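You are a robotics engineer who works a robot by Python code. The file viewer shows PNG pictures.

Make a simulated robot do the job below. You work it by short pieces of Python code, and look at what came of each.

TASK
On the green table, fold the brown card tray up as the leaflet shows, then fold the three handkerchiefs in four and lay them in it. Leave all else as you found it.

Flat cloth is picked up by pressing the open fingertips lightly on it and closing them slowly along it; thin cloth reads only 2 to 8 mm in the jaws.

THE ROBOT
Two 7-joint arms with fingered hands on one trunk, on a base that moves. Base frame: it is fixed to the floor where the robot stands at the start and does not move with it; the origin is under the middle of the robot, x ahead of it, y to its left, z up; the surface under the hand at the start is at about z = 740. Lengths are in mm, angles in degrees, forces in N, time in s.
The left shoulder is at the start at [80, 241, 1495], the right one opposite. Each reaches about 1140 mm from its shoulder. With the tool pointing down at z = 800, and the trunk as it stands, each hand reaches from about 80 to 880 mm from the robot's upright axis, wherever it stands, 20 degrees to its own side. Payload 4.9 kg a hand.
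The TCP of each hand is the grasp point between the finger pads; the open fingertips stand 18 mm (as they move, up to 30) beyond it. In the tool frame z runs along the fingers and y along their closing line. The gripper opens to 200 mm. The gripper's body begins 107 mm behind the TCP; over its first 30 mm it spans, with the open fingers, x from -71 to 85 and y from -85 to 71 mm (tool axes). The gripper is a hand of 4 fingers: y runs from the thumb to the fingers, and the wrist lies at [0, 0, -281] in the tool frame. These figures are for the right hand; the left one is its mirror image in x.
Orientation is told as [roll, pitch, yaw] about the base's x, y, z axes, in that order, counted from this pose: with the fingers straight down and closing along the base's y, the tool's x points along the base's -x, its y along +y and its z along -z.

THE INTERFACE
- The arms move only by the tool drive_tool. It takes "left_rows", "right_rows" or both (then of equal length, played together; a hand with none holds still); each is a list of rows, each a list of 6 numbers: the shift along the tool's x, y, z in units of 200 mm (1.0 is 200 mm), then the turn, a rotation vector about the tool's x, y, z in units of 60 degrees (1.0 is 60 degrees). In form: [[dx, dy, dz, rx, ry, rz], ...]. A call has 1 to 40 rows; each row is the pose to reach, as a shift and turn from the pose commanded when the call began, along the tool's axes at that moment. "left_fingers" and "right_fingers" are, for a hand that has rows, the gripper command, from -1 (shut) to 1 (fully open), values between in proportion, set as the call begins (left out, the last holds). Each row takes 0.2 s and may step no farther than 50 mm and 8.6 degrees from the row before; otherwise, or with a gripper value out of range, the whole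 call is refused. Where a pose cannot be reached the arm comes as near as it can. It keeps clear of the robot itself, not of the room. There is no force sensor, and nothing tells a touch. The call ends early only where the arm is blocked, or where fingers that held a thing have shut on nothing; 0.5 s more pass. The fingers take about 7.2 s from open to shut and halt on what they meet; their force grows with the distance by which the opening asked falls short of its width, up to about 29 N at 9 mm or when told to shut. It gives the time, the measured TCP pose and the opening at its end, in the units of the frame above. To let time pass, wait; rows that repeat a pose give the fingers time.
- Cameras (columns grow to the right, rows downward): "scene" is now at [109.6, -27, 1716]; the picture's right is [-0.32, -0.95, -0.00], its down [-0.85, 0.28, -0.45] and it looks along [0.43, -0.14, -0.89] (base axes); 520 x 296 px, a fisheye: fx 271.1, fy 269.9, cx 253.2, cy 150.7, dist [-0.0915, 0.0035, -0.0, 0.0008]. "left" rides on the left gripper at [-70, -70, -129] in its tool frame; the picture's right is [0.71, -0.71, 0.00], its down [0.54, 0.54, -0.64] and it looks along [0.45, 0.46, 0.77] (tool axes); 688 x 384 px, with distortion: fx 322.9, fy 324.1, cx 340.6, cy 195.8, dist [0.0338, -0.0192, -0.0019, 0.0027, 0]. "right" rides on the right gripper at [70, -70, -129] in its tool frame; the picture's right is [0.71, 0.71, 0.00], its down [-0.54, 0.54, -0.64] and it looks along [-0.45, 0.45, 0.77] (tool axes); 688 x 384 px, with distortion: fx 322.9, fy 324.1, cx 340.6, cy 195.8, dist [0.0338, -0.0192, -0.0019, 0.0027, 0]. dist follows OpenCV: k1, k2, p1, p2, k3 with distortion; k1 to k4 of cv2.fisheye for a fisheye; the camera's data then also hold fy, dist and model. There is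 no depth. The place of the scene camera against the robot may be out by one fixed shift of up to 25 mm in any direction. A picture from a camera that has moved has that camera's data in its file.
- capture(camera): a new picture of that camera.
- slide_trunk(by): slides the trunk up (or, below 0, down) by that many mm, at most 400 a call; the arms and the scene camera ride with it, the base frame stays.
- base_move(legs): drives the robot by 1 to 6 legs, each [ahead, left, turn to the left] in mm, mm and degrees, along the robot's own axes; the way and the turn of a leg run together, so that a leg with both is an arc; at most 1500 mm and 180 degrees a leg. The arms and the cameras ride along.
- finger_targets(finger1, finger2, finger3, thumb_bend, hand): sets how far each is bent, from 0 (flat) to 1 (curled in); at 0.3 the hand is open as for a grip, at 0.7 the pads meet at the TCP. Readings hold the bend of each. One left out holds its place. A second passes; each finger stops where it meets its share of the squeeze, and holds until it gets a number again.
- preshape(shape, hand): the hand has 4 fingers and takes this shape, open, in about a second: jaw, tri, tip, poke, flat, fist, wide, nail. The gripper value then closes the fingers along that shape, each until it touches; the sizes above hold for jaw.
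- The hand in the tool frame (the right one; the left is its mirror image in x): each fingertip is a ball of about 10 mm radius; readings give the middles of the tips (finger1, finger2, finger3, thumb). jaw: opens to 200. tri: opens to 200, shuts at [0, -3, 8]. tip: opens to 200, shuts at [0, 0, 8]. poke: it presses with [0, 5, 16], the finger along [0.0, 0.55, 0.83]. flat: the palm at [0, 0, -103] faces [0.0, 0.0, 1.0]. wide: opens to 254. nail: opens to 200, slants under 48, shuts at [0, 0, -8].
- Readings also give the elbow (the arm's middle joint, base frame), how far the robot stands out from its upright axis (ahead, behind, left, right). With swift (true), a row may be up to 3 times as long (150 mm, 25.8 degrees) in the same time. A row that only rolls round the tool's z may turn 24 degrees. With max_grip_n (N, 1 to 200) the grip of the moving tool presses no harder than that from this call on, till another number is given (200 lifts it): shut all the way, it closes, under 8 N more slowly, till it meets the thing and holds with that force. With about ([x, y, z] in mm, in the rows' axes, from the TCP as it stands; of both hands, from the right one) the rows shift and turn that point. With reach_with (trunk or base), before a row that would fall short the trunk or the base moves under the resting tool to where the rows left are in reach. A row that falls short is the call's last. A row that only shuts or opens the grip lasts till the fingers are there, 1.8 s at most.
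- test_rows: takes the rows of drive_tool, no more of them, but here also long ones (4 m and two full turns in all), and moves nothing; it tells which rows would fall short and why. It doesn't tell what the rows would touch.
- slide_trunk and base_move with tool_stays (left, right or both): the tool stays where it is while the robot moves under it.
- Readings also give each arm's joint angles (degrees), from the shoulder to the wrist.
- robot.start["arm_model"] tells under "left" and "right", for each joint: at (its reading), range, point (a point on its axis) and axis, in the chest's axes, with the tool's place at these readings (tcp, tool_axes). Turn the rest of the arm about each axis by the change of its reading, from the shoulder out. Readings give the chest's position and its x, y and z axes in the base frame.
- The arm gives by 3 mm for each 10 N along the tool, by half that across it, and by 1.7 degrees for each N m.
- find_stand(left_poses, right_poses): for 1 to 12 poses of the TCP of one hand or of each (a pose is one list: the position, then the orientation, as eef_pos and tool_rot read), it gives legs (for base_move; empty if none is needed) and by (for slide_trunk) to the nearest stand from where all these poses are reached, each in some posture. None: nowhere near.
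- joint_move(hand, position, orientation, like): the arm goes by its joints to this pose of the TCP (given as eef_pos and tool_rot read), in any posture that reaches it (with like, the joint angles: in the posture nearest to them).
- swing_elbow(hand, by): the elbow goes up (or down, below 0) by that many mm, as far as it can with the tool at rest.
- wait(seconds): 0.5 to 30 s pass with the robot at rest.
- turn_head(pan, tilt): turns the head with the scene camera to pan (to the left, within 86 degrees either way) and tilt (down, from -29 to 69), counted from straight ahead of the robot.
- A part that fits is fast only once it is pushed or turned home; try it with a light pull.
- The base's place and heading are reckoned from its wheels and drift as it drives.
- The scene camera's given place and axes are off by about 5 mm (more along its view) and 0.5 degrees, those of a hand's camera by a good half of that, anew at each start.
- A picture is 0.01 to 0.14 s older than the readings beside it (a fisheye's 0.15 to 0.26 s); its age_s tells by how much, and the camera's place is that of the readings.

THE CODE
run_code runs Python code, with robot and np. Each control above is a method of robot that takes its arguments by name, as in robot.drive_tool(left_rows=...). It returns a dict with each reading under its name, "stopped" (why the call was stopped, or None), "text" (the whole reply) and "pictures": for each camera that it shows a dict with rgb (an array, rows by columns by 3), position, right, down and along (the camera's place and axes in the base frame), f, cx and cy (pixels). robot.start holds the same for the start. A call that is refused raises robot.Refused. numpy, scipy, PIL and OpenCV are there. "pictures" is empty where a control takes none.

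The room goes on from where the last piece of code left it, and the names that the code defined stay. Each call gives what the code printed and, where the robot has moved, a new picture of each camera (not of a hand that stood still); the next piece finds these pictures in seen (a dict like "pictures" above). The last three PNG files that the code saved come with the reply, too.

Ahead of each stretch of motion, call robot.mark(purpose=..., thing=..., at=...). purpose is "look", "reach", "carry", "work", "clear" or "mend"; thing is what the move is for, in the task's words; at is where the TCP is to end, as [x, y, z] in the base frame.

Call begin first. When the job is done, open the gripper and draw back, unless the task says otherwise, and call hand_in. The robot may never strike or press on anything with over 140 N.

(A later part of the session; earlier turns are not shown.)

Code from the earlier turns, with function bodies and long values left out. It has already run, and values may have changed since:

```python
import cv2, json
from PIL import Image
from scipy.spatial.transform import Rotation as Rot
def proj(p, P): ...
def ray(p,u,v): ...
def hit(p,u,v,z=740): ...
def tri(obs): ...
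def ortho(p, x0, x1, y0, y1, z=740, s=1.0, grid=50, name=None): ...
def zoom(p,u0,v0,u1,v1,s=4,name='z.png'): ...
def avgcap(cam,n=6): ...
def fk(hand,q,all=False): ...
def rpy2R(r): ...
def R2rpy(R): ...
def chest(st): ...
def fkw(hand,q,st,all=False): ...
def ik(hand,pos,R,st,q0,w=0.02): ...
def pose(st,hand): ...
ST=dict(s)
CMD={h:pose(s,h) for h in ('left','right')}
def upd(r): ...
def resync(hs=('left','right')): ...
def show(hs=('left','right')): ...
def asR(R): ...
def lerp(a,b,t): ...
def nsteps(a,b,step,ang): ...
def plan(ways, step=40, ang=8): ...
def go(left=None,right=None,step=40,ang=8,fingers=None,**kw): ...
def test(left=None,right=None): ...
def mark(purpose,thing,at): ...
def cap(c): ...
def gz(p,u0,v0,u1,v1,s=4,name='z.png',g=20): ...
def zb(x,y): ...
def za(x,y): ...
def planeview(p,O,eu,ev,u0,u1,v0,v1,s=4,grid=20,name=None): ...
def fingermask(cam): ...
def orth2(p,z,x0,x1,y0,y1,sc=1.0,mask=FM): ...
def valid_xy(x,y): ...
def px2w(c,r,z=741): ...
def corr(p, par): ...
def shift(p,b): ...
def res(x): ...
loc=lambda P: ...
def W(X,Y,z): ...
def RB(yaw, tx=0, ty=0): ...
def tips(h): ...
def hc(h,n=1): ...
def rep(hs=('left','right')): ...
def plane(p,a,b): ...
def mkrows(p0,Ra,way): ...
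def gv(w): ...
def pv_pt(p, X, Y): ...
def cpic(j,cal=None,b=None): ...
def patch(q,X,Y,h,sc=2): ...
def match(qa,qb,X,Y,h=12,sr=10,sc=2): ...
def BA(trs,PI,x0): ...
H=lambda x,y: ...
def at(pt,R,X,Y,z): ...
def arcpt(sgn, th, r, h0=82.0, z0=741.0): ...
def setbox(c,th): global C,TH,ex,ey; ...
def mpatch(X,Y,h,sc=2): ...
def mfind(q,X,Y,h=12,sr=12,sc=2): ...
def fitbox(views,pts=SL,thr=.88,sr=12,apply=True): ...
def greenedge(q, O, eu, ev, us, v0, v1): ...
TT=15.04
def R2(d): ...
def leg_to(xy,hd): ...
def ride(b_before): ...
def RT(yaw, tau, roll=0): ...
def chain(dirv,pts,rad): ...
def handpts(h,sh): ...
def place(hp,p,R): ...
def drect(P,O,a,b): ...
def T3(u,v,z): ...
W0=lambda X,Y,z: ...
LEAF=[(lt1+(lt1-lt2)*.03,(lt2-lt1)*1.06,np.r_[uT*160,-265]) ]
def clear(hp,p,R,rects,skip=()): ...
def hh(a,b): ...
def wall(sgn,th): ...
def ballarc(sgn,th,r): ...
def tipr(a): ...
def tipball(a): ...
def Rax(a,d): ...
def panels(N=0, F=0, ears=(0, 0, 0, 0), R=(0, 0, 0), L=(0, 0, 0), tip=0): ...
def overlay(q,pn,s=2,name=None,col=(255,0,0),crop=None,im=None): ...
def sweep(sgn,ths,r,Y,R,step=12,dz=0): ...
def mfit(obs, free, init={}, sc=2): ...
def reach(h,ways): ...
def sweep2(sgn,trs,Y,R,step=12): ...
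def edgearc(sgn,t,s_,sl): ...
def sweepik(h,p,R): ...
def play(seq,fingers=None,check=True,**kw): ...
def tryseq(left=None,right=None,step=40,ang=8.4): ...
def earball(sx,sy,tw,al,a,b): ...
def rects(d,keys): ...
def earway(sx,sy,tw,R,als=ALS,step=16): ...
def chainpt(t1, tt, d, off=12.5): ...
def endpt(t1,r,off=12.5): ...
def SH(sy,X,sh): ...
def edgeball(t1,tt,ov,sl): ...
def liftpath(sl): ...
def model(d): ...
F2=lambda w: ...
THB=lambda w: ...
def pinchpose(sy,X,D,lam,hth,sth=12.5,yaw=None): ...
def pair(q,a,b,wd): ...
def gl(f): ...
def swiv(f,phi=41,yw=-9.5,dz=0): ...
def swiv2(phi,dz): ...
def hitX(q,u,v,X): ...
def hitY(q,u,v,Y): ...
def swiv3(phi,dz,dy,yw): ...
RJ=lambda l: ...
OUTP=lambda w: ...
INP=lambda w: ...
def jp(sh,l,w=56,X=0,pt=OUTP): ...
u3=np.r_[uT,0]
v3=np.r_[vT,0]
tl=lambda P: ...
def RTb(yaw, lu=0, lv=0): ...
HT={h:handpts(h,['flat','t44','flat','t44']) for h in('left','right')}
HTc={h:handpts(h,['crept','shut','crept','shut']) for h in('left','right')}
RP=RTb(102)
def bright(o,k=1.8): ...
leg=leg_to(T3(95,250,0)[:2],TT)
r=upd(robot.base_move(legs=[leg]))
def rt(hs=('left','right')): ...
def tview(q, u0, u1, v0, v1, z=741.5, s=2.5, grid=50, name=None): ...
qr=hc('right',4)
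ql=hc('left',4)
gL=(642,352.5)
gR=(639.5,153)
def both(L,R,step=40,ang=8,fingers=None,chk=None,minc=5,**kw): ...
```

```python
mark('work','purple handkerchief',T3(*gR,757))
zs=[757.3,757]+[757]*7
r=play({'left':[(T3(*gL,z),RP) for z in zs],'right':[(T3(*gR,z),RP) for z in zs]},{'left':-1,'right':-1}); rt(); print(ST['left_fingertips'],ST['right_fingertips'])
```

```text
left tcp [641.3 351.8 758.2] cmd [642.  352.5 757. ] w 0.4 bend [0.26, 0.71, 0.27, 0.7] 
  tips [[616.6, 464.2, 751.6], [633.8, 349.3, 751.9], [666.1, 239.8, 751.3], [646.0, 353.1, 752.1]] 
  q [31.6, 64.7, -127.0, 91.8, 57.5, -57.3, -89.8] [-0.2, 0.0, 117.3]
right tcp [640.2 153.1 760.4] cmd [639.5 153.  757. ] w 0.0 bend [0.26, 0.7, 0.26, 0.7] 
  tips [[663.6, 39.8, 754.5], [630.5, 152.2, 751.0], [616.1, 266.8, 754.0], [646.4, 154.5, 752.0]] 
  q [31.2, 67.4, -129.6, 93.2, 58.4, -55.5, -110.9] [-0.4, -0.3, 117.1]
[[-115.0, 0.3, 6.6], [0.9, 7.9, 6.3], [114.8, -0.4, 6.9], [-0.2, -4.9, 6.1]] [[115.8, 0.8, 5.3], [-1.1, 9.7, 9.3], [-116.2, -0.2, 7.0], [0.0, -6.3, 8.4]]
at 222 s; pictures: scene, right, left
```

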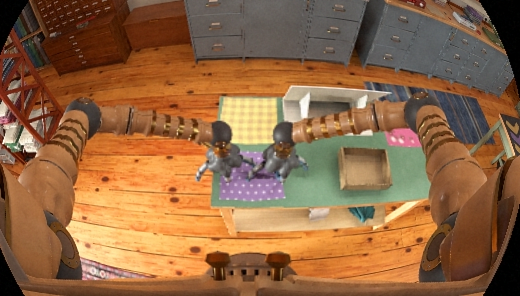

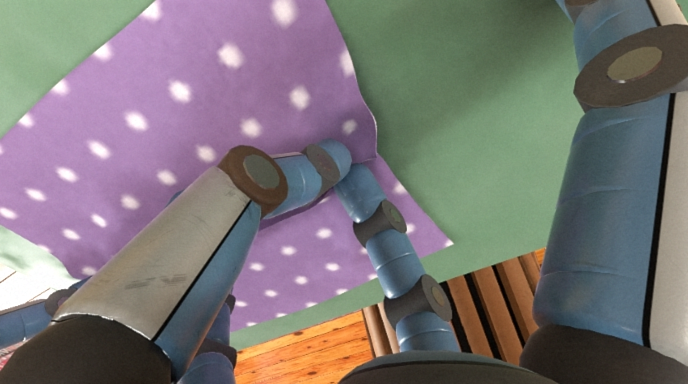

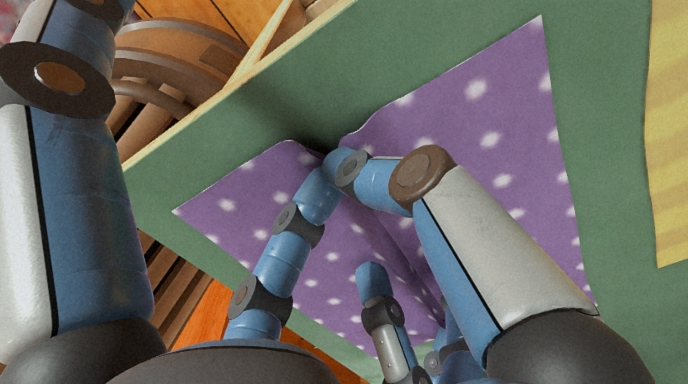

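```python
qr=hc('right',6); ql=hc('left',6)
Image.fromarray(bright(zoom(qr,230,40,470,280,4,None),1.2)).save('a.png'); Image.fromarray(bright(zoom(ql,220,80,480,350,4,None),1.6)).save('b.png')
print('right',[tl(hit(qr,u,v,741.5)) for u,v in((453,243),)],'left',[tl(hit(ql,u,v,741.5)) for u,v in((173,211),(542,15),(597,315))])
```

```text
right [array([542.7, 126.1, 741.5])] left [array([537.8, 376. , 741.5]), array([749.1, 365.9, 741.5]), array([741.7, 102.7, 741.5])]
at 222 s; pictures: a.png, b.png
```

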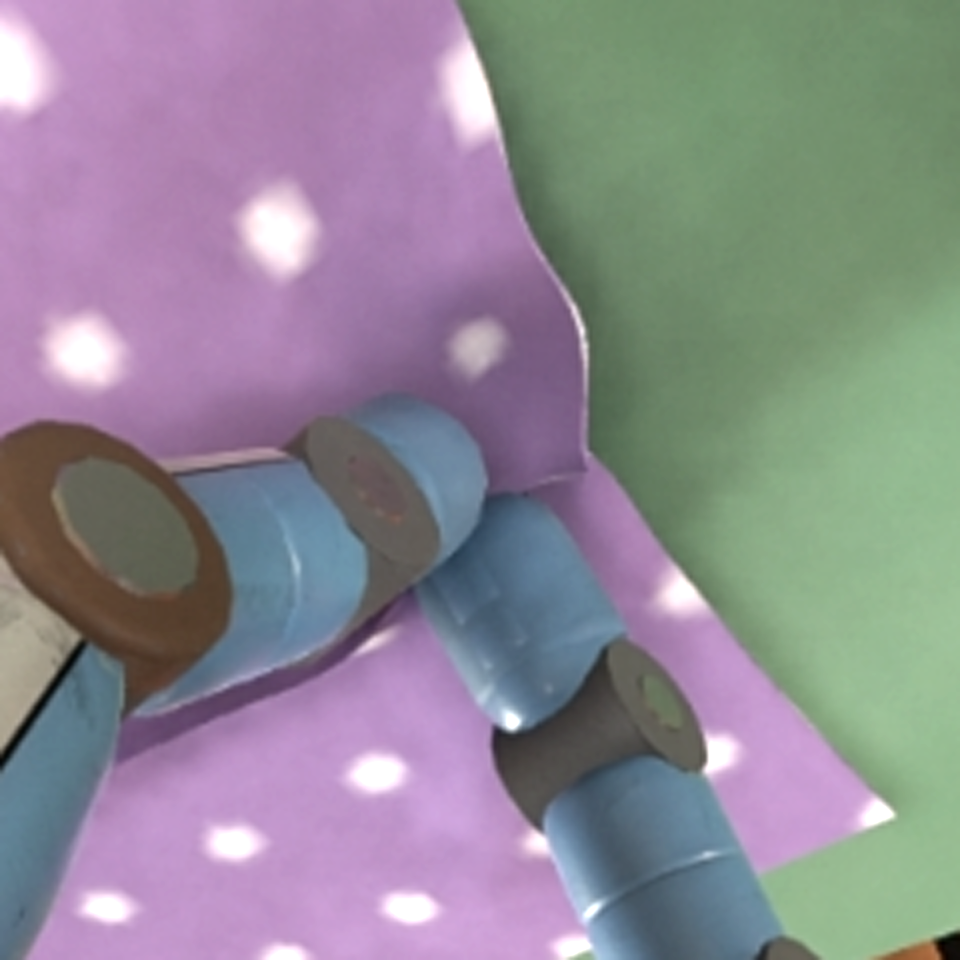

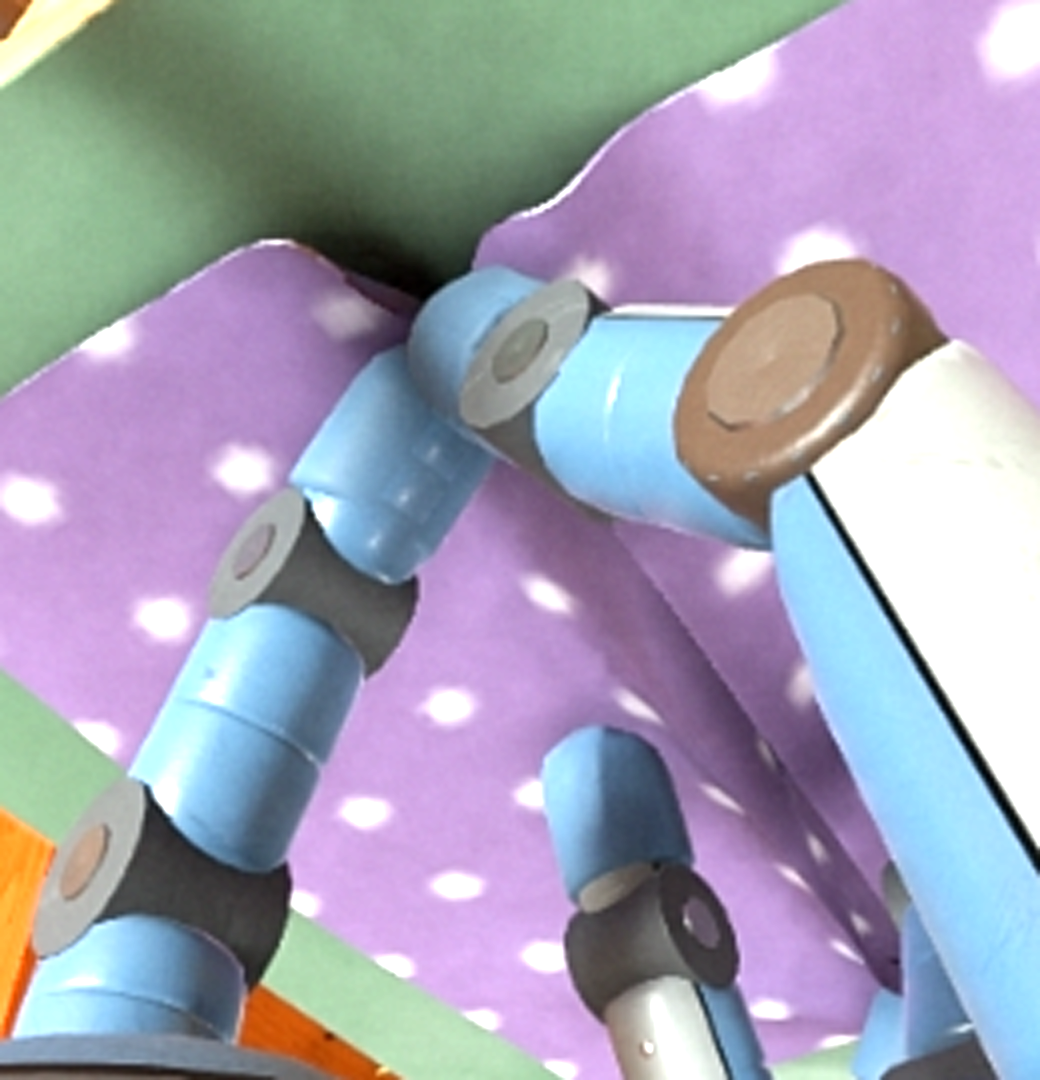

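```python
def pr2(u,z,lu=0,du=(1.2,-1.2),vs=None):
    vs=vs or (gL[1]-.5,gR[1]+.5); out=[]
    for v_,d_ in zip(vs,du):
        R=RP@Rot.from_euler('x',lu,degrees=True).as_matrix()
        out.append((T3(u+d_,v_,z-8)-R@np.array([0,0,8.]),R))
    return out
print(tl(pr2(700,800,30)[0][1]@np.array([0,0,-100.])))
pts=[(641,770,8),(645,800,14),(662,835,16),(700,872,18)]
mark('work','purple handkerchief',T3(700,gR[1],872))
both([pr2(u,z)[0]+(s_,) for u,z,s_ in pts],[pr2(u,z)[1]+(s_,) for u,z,s_ in pts],chk=HTc); rt()
qr=hc('right',2); ql=hc('left',2); qs=avgcap('scene',3)
Image.fromarray(bright(zoom(qr,0,0,688,384,2,None),1.1)).save('a.png'); Image.fromarray(bright(zoom(ql,0,0,688,384,2,None),1.4)).save('b.png'); zoom(qs,170,100,330,220,6,'c.png');
```

```text
[-48.9 -10.4  86.6]
rows 11 hand gap 16.6 leaflet gap [np.float64(214.2), np.float64(47.5)]
left tcp [701.  353.5 871. ] cmd [701.2 352.  872. ] w 4.9 bend [0.15, 0.7, 0.14, 0.69] 
  tips [[672.9, 482.4, 873.6], [691.7, 352.2, 863.8], [728.4, 226.2, 873.2], [712.1, 356.2, 863.8]] 
  q [32.4, 74.0, -119.5, 97.1, 67.5, -63.6, -93.9] [-0.1, 0.0, 117.3]
right tcp [698.5 153.3 871.1] cmd [698.8 153.5 872. ] w 7.2 bend [0.18, 0.71, 0.17, 0.69] 
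  tips [[725.5, 28.6, 870.9], [689.3, 151.5, 866.0], [671.7, 278.9, 872.5], [707.3, 154.9, 865.1]] 
  q [31.7, 77.0, -122.5, 98.4, 68.8, -60.9, -115.2] [-0.3, -0.2, 117.1]
at 227 s; pictures: scene, right, left, a.png, b.png, c.png
```

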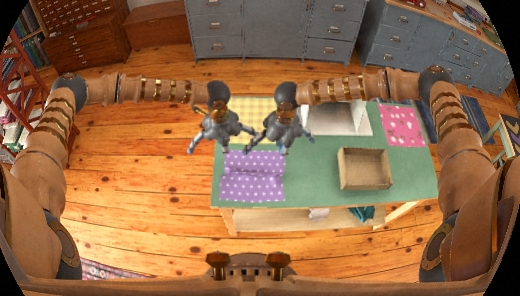

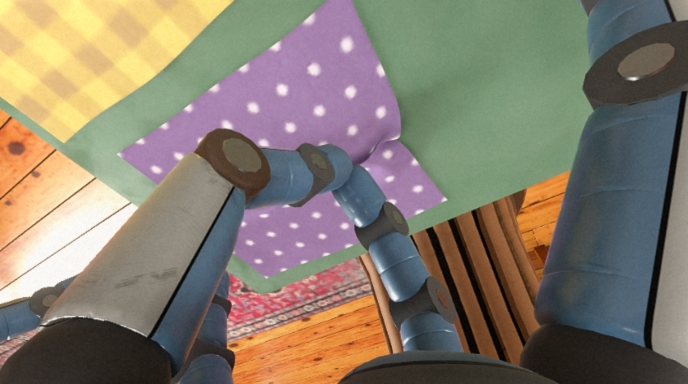

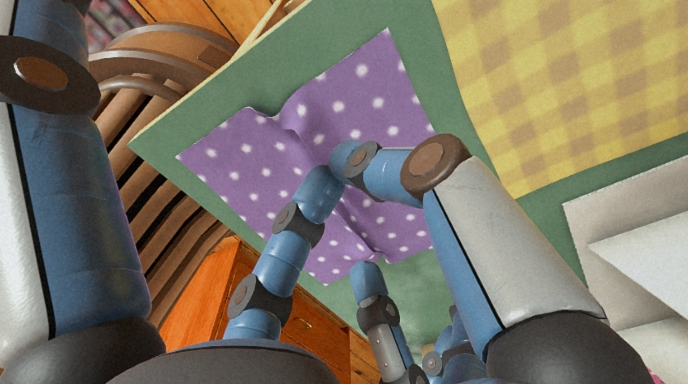

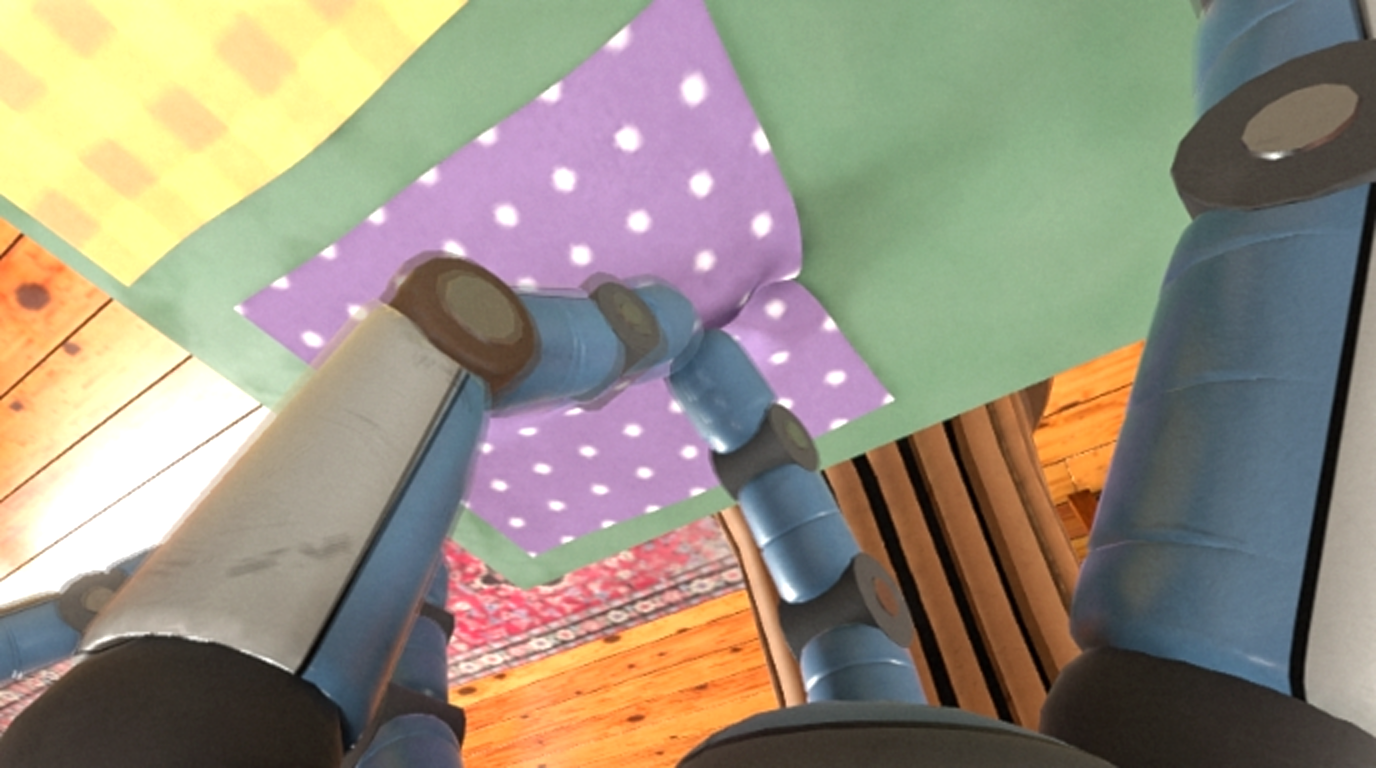

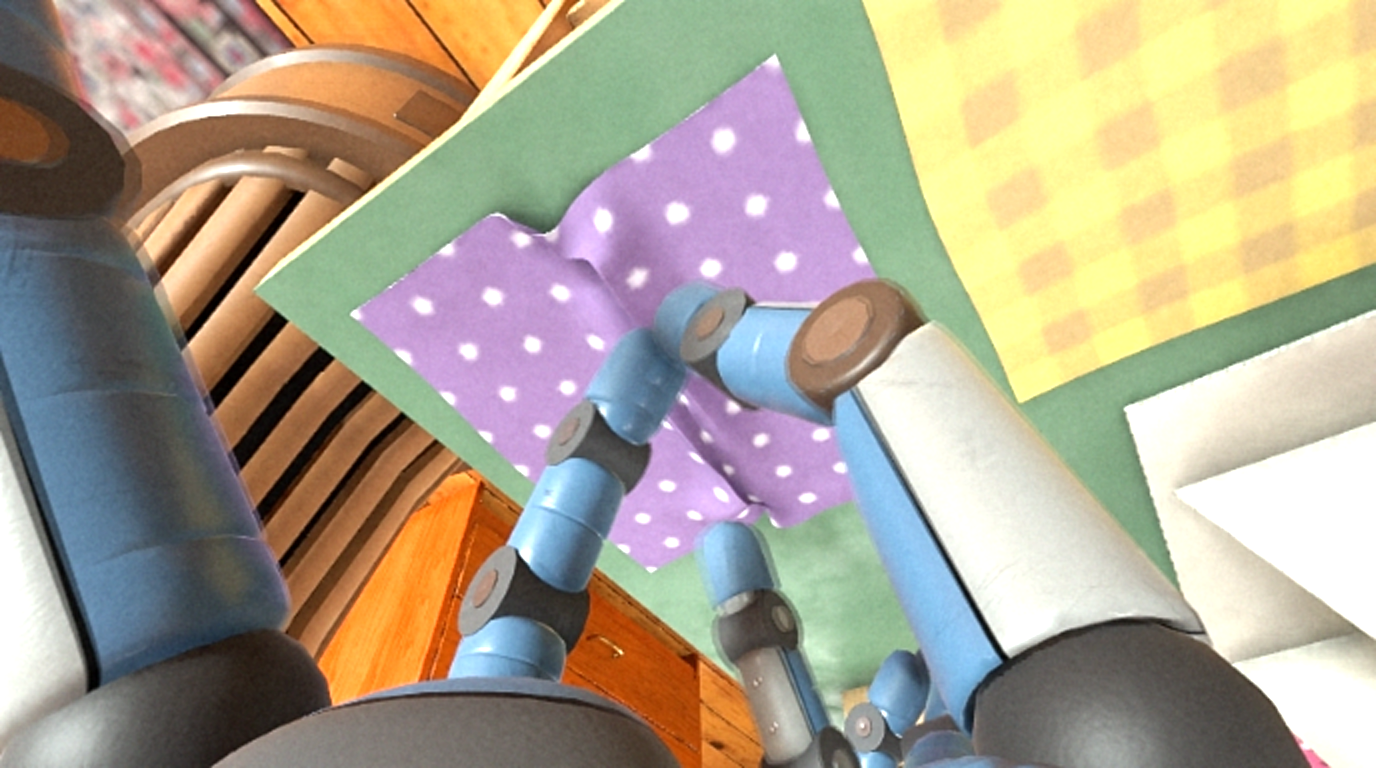

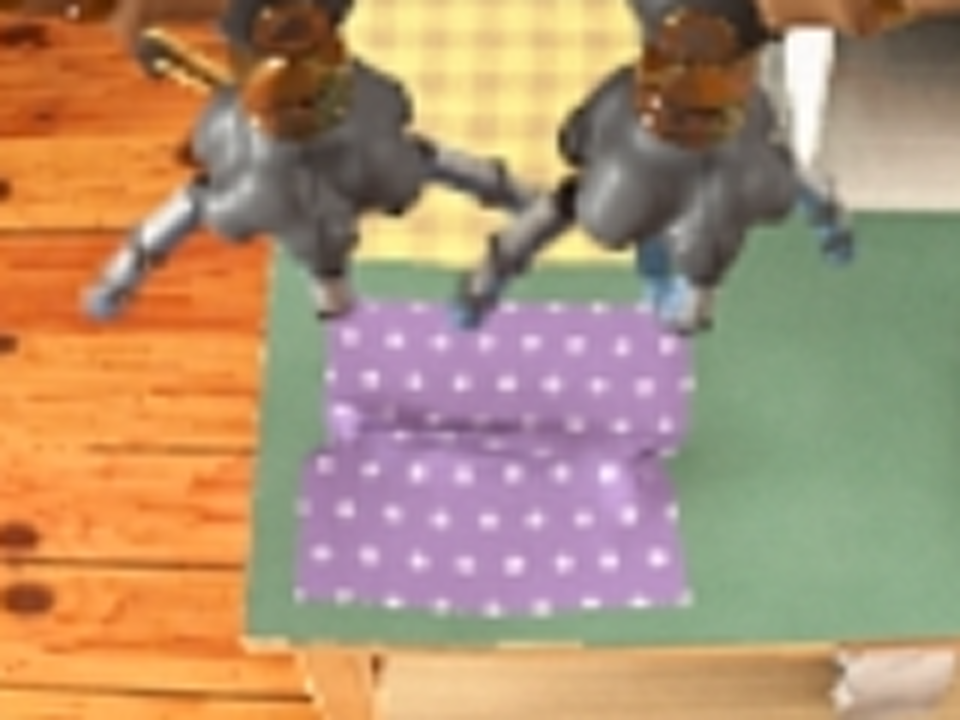

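```python
qr=hc('right',8); ql=hc('left',8); qs=avgcap('scene',8)
Image.fromarray(bright(zoom(qr,290,60,460,240,6,None),1.0)).save('a.png'); Image.fromarray(bright(zoom(ql,200,60,400,290,5,None),1.5)).save('b.png')
Image.fromarray(np.hstack([tview(q_,490,790,90,410,s=2.2) for q_ in(ql,qr)])).save('c.png')
```

```text
at 234 s; pictures: a.png, b.png, c.png
```

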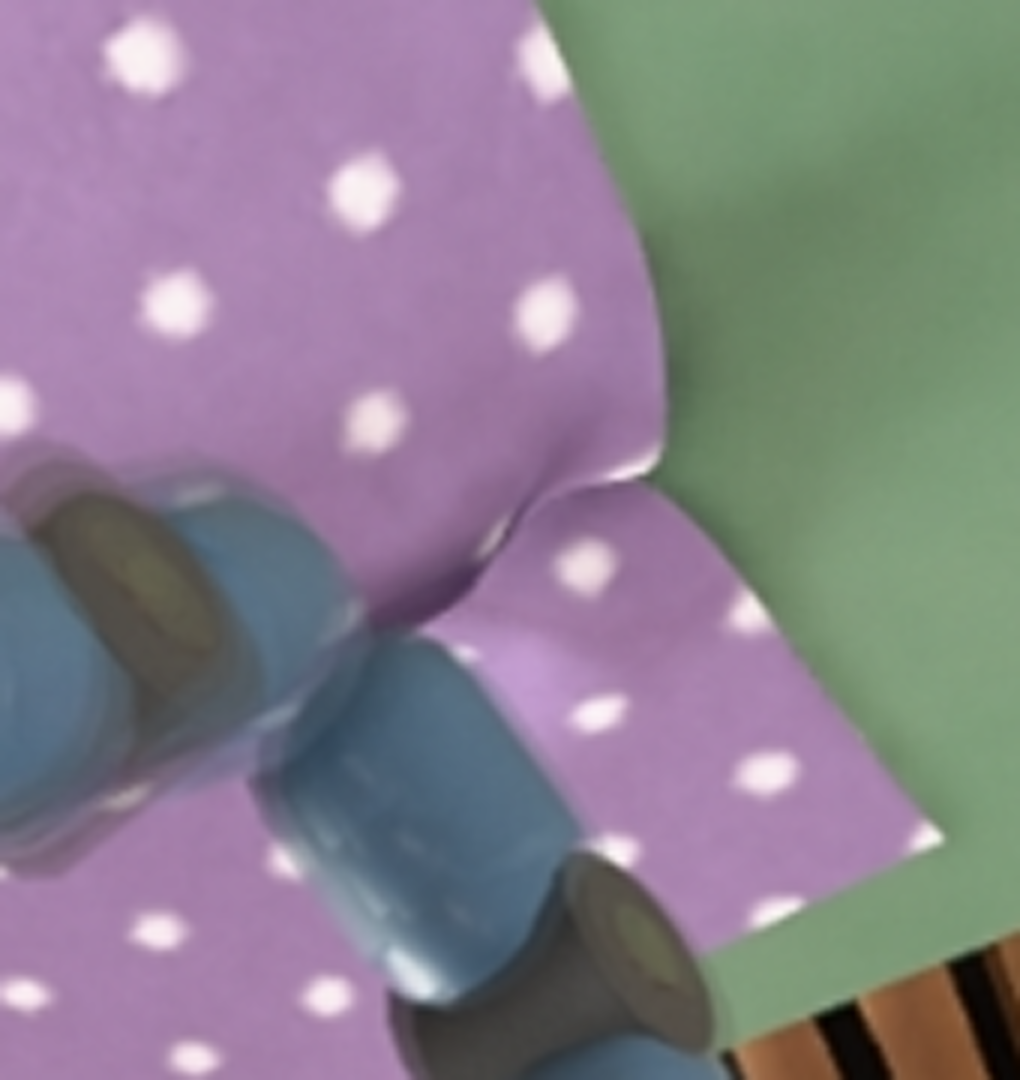

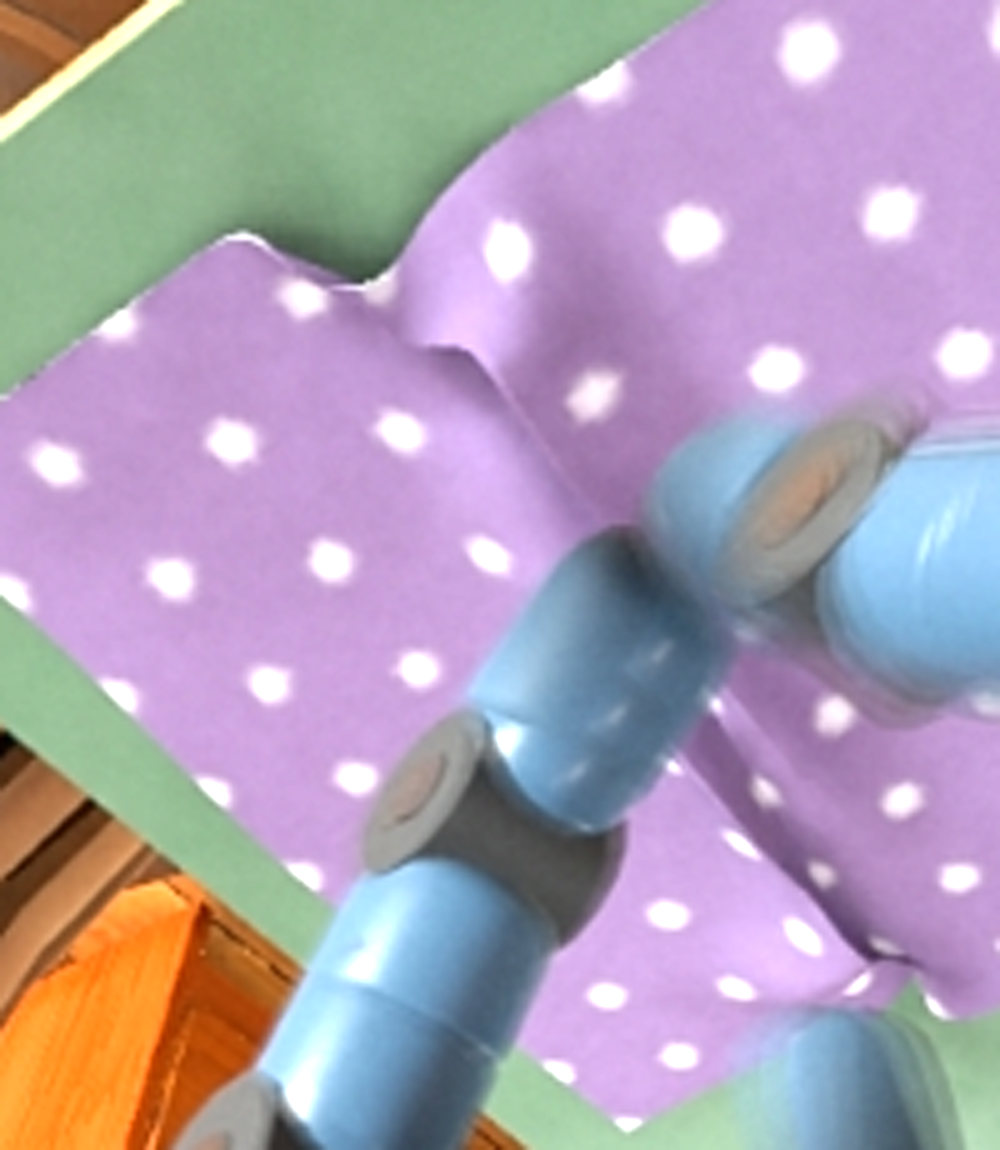

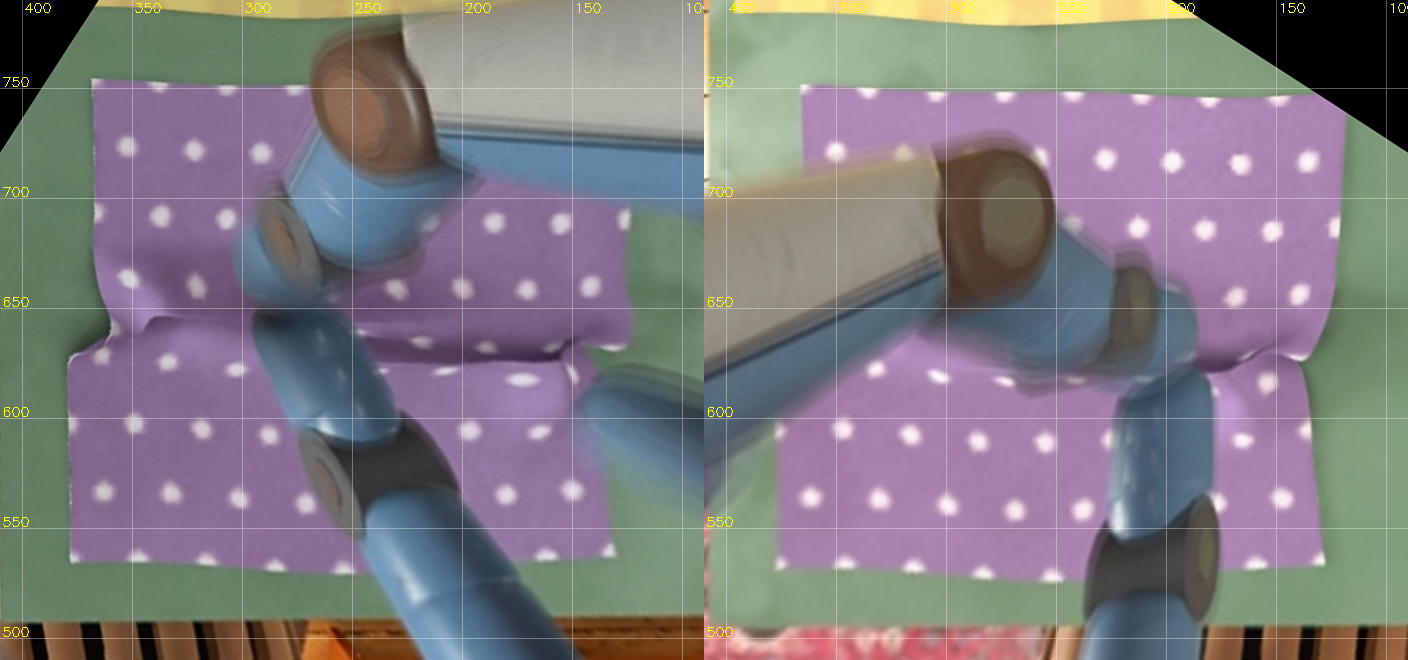

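```python
gL=(644,347); gR=(639,160)
mark('mend','purple handkerchief',T3(*gR,758.5))
both([(T3(668,350,850),RP,14),(T3(*gL,800),RP,16),(T3(*gL,770),RP,15),(T3(*gL,758.4),RP,5)],[(T3(664,156,850),RP,14),(T3(*gR,800),RP,16),(T3(*gR,770),RP,15),(T3(*gR,758.6),RP,5)],fingers={'left':gv(42),'right':gv(42)}); rt()
qr0=hc('right',1); ql0=hc('left',1)
r=play({'left':[CMD['left']]*5,'right':[CMD['right']]*5},{'left':gv(16),'right':gv(16)}); rt(); print(ST['left_fingertips'],ST['right_fingertips'])
qr=hc('right',2); ql=hc('left',2)
def gview(qs_,k,name): Image.fromarray(np.hstack([bright(zoom(q_,220,50,470,300,3,None),k) for q_ in qs_])).save(name)
gview([qr0,qr],1.15,'a.png'); gview([ql0,ql],1.6,'b.png')
```

```text
rows 12 hand gap 14.8 leaflet gap [np.float64(210.5), np.float64(58.8)]
left tcp [643.8 348.4 759. ] cmd [644.  347.  758.4] w 43.6 bend [0.0, 0.62, 0.0, 0.61] 
  tips [[612.7, 490.0, 770.0], [613.2, 341.7, 751.0], [675.1, 205.9, 771.7], [673.1, 354.7, 751.5]] 
  q [31.3, 64.3, -126.4, 91.3, 57.4, -57.7, -90.0] [-0.3, 0.0, 117.3]
right tcp [638.8 160.6 759.4] cmd [639.  160.  758.6] w 42.8 bend [0.0, 0.62, 0.0, 0.61] 
  tips [[669.4, 17.5, 772.2], [608.7, 154.3, 751.7], [608.4, 303.9, 772.7], [668.8, 167.1, 752.2]] 
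  q [30.2, 67.0, -129.3, 92.7, 58.5, -55.7, -110.5] [-0.3, -0.2, 117.1]
left tcp [643.9 347.2 757.8] cmd [644.  347.  758.4] w 14.9 bend [0.26, 0.72, 0.26, 0.67] 
  tips [[619.3, 460.3, 751.4], [635.4, 346.2, 755.2], [669.0, 234.5, 752.3], [656.5, 350.3, 753.0]] 
  q [31.2, 64.3, -126.4, 91.1, 57.6, -57.7, -90.1] [-0.2, 0.0, 117.3]
right tcp [639.1 160.7 758.4] cmd [639.  160.  758.6] w 15.1 bend [0.13, 0.69, 0.12, 0.67] 
  tips [[666.5, 28.9, 761.8], [624.7, 158.1, 751.5], [611.0, 292.9, 762.5], [654.2, 163.9, 752.4]] 
  q [30.2, 67.0, -129.4, 92.7, 58.3, -55.7, -110.4] [-0.3, -0.2, 117.1]
[[-115.7, 0.0, 6.4], [-0.8, 8.5, 2.6], [115.5, -0.6, 5.5], [-0.3, -13.0, 4.8]] [[134.6, 0.7, -3.9], [-0.5, 14.6, 6.8], [-135.2, -0.2, -3.6], [0.0, -15.4, 6.1]]
at 241 s; pictures: scene, right, left, a.png, b.png
```

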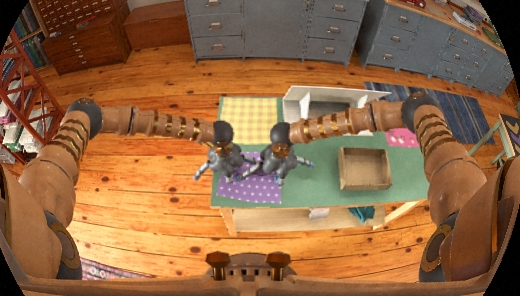

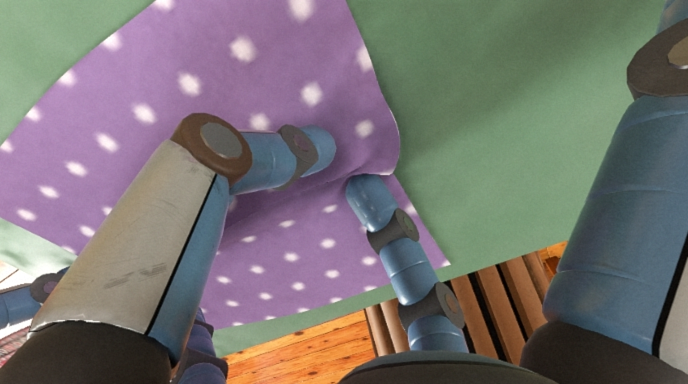

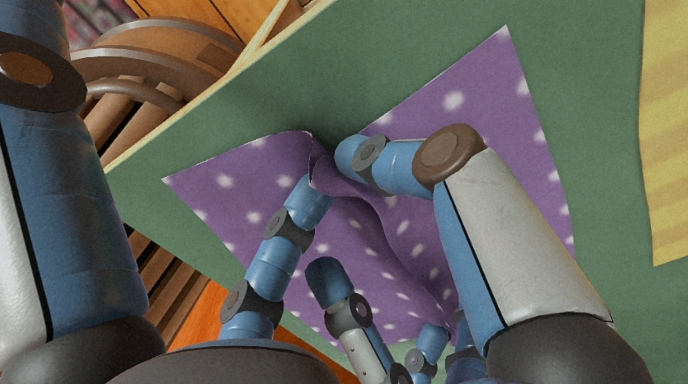

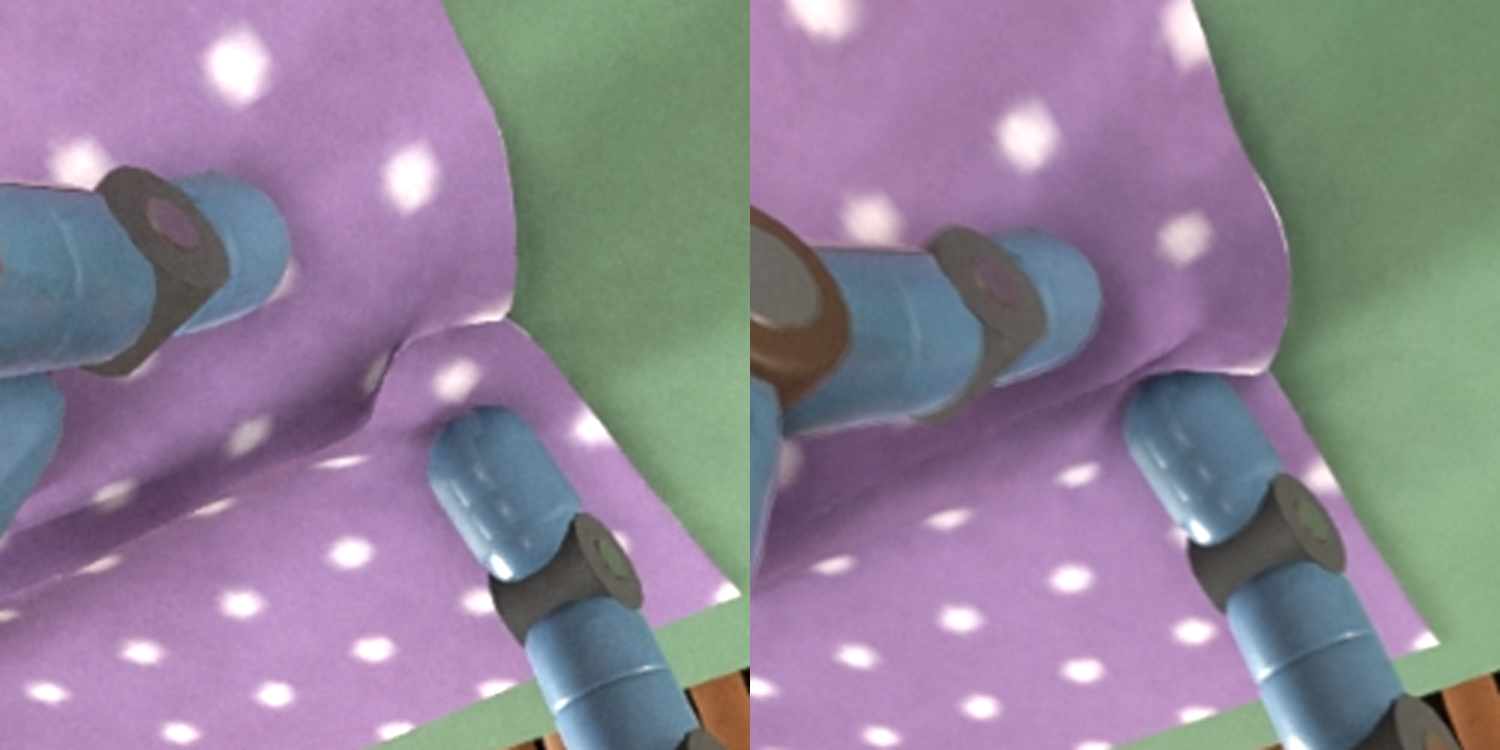

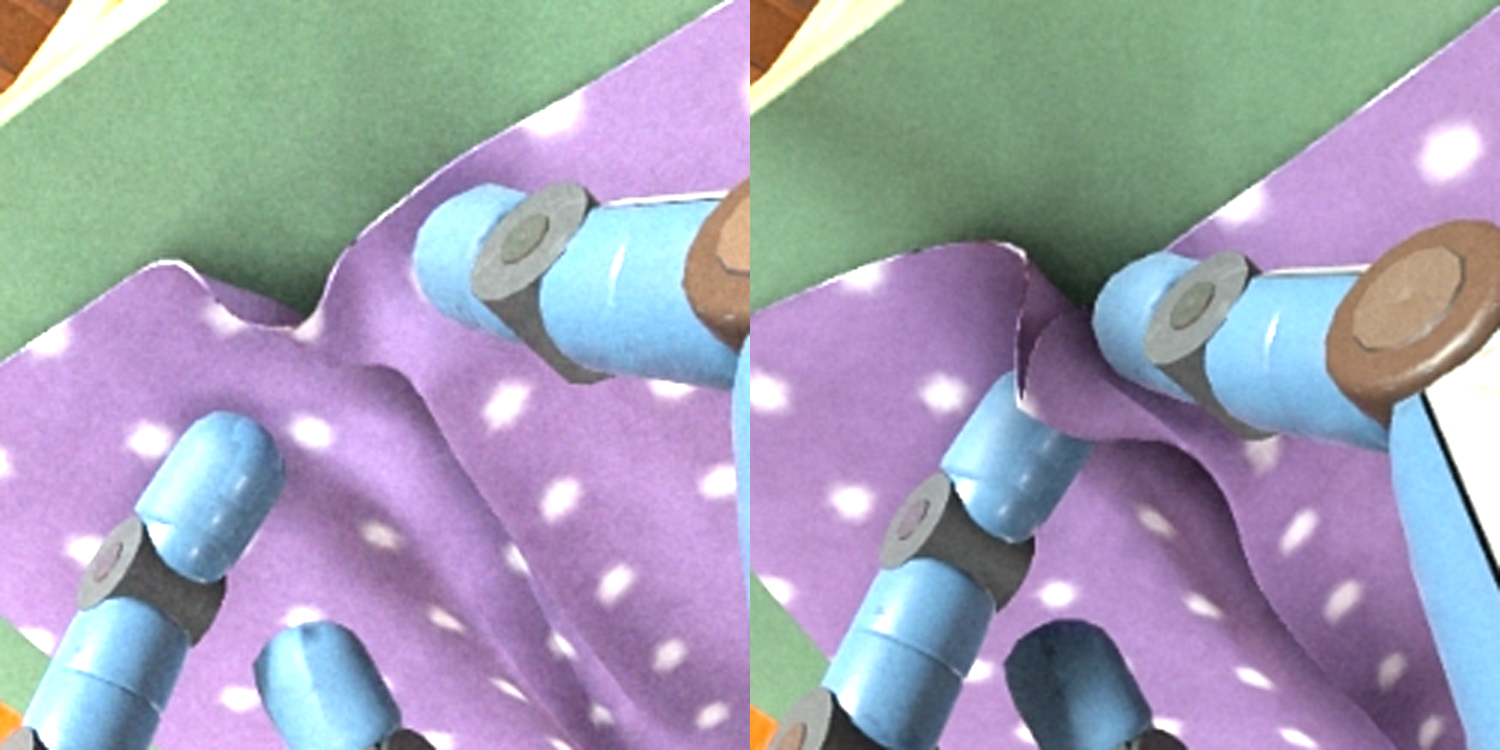

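```python
def hitv(q,u,v,V):
    d_=ray(q,u,v); return tl(q['position']+d_*(V-q['position']@v3)/(d_@v3))
print(tl(qr['position']),tl(ql['position']))
for V in(122,128,135,142): print(V,hitv(qr,394,174,V))
for V in(150,160,170): print(V,hitv(qr,350,174,V), hitv(qr,300,192,V+30))
print('left crest end',[hitv(ql,310,184,V) for V in(360,368,375)])
qr=hc('right',6); ql=hc('left',6); qs=avgcap('scene',6)
Image.fromarray(bright(zoom(ql,340,200,480,384,6,None),1.9)).save('a.png'); Image.fromarray(bright(zoom(qr,190,100,430,280,5,None),1.3)).save('b.png'); zoom(qs,200,135,310,215,9,'c.png');
```

```text
[717.  107.5 884.6] [698.2 429.8 888.8]
122 [671.6 122.  821.6]
128 [652.8 128.  795.7]
135 [631.  135.  765.4]
142 [609.1 142.  735.1]
150 [644.9 150.  770.3] [643.1 180.  761.2]
160 [627.9 160.  743.4] [633.  190.  744.2]
170 [610.9 170.  716.6] [622.8 200.  727.2]
left crest end [array([637.9, 360. , 770.3]), array([644.8, 368. , 783.9]), array([650.8, 375. , 795.8])]
at 241 s; pictures: a.png, b.png, c.png
```

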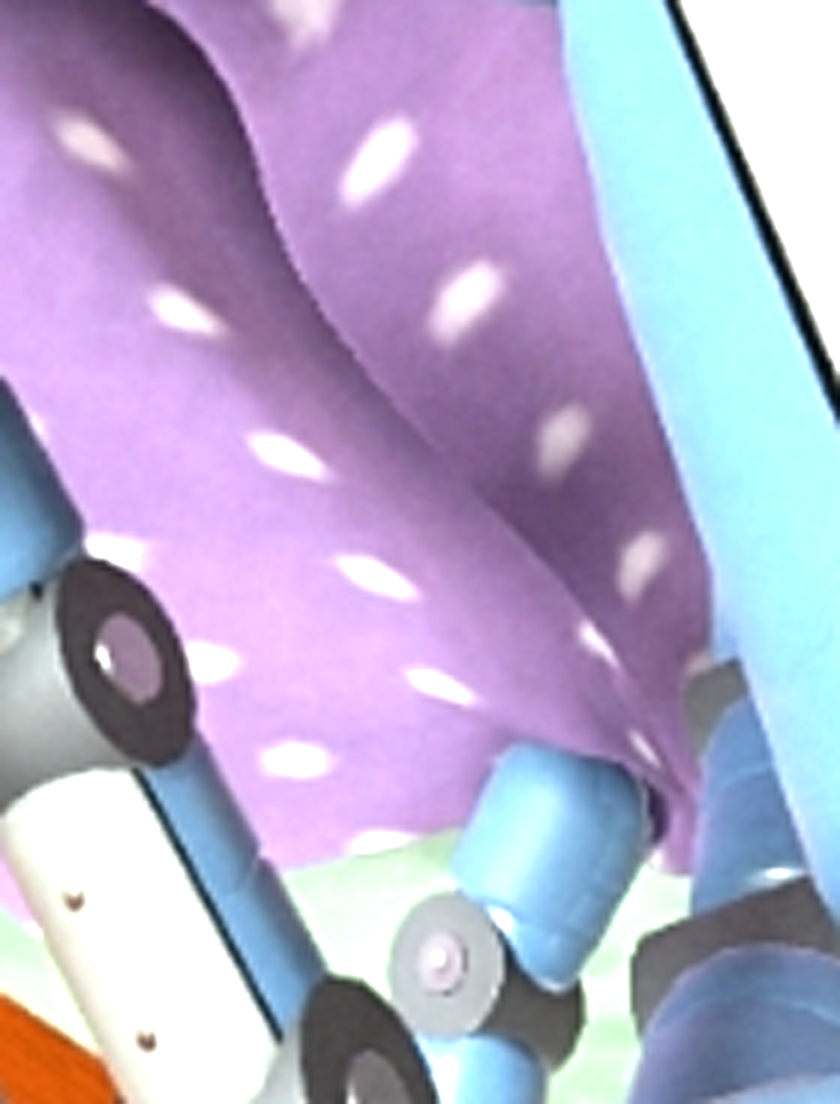

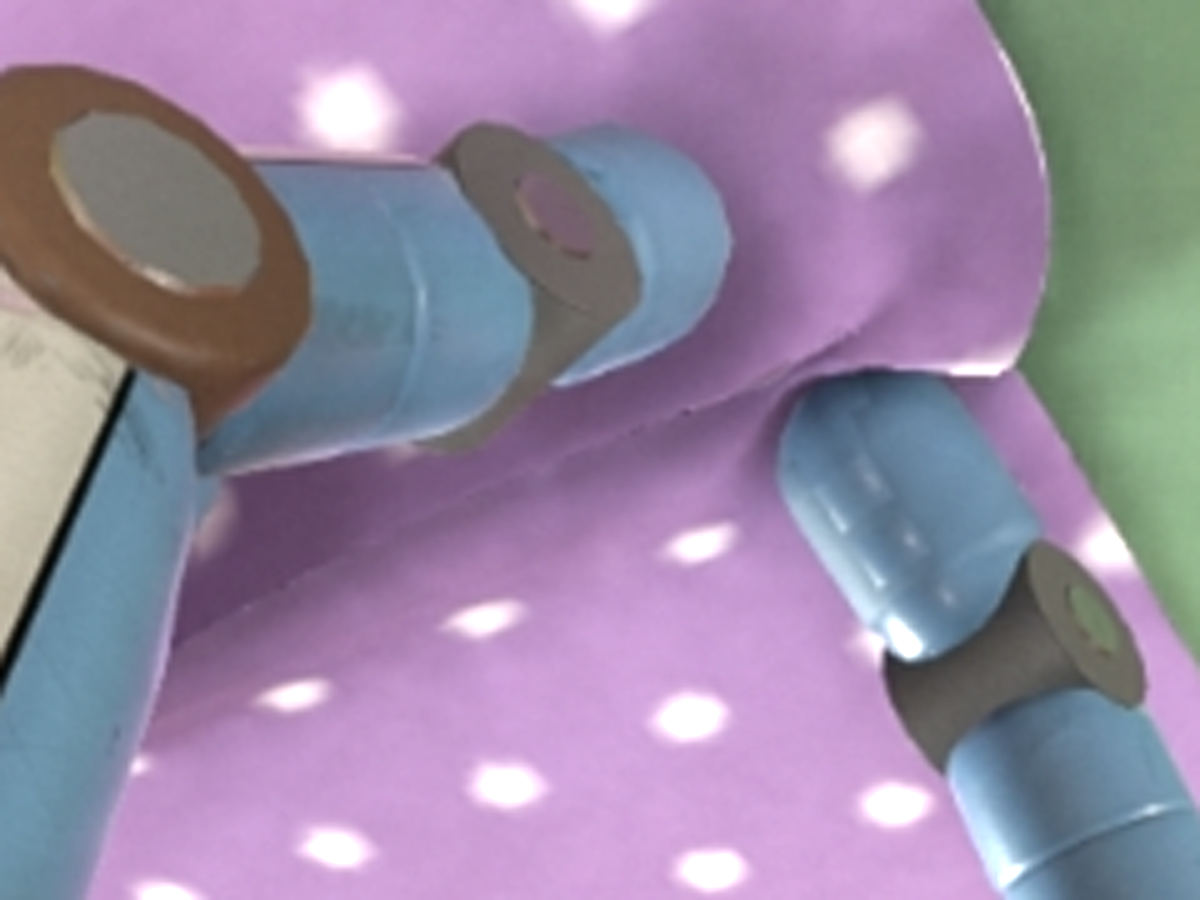

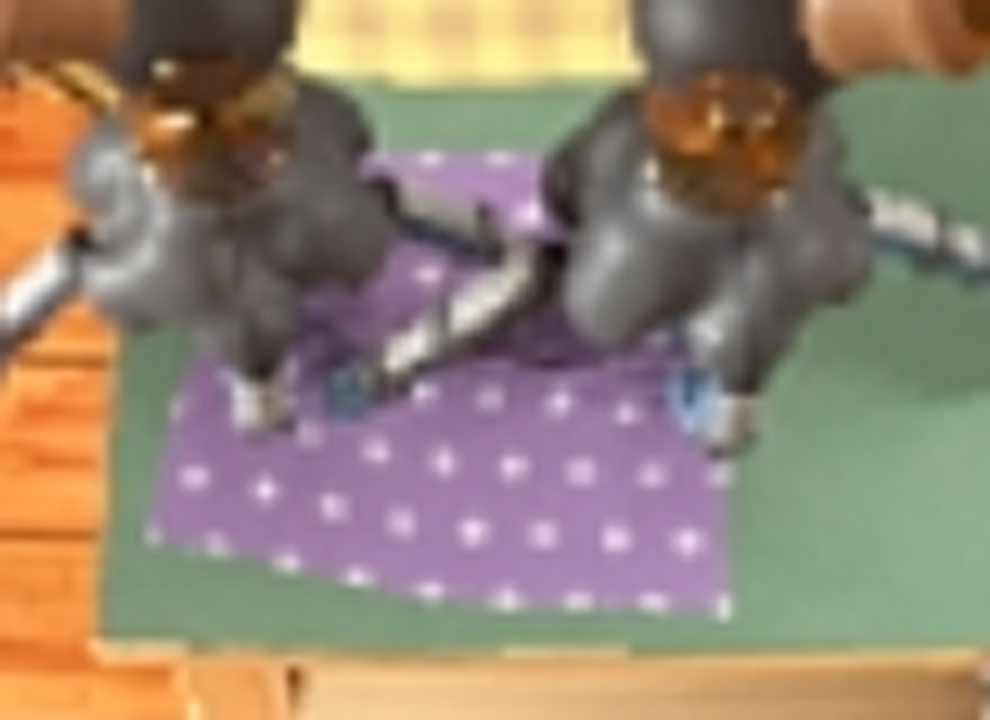

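```python
gR=(637,160)
play({'right':[(T3(638,160,766),RP),(T3(637,160,768),RP)]})
play({'right':[(T3(637,160,768),RP)]*4+[(T3(*gR,762),RP),(T3(*gR,757.2),RP)]},{'right':gv(42)}); rt(['right'])
r=play({'left':[(T3(*gL,758.4),RP)]*7,'right':[(T3(*gR,757.2),RP)]*7},{'left':-1,'right':-1}); rt(); print(ST['left_fingertips'],ST['right_fingertips'])
qr=hc('right',1); ql=hc('left',1)
Image.fromarray(np.hstack([bright(zoom(q_,220,50,470,300,3,None),k) for q_,k in((ql,1.6),(qr,1.15))])).save('a.png')
```

```text
right tcp [636.7 161.4 759.3] cmd [637.  160.  757.2] w 41.8 bend [0.0, 0.62, 0.0, 0.62] 
  tips [[667.4, 18.3, 771.8], [607.4, 155.2, 752.4], [606.3, 304.4, 773.3], [665.8, 167.9, 751.5]] 
  q [29.9, 67.4, -129.8, 93.1, 58.4, -55.3, -109.7] [-0.4, -0.2, 117.1]
left tcp [643.7 347.3 757.7] cmd [644.  347.  758.4] w 12.4 bend [0.18, 0.72, 0.19, 0.67] 
  tips [[616.9, 469.1, 754.7], [634.7, 344.1, 754.3], [669.6, 226.8, 753.2], [652.9, 349.4, 752.9]] 
  q [31.2, 64.3, -126.3, 91.1, 57.6, -57.7, -90.1] [-0.2, 0.0, 117.3]
right tcp [637.2 161.7 760.1] cmd [637.  160.  757.2] w 0.0 bend [0.26, 0.69, 0.25, 0.7] 
  tips [[661.3, 48.0, 753.7], [625.5, 159.4, 751.9], [613.9, 275.8, 755.5], [644.2, 163.0, 751.3]] 
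  q [30.0, 67.5, -129.8, 93.3, 58.3, -55.3, -109.6] [-0.5, -0.2, 117.1]
[[-124.7, 0.3, 3.0], [1.2, 9.4, 3.4], [123.2, 0.2, 4.5], [-0.1, -9.5, 4.8]] [[116.3, 0.2, 6.0], [-0.2, 12.0, 8.1], [-116.4, -1.0, 5.0], [0.2, -7.1, 8.9]]
at 248 s; pictures: scene, right, a.png
```

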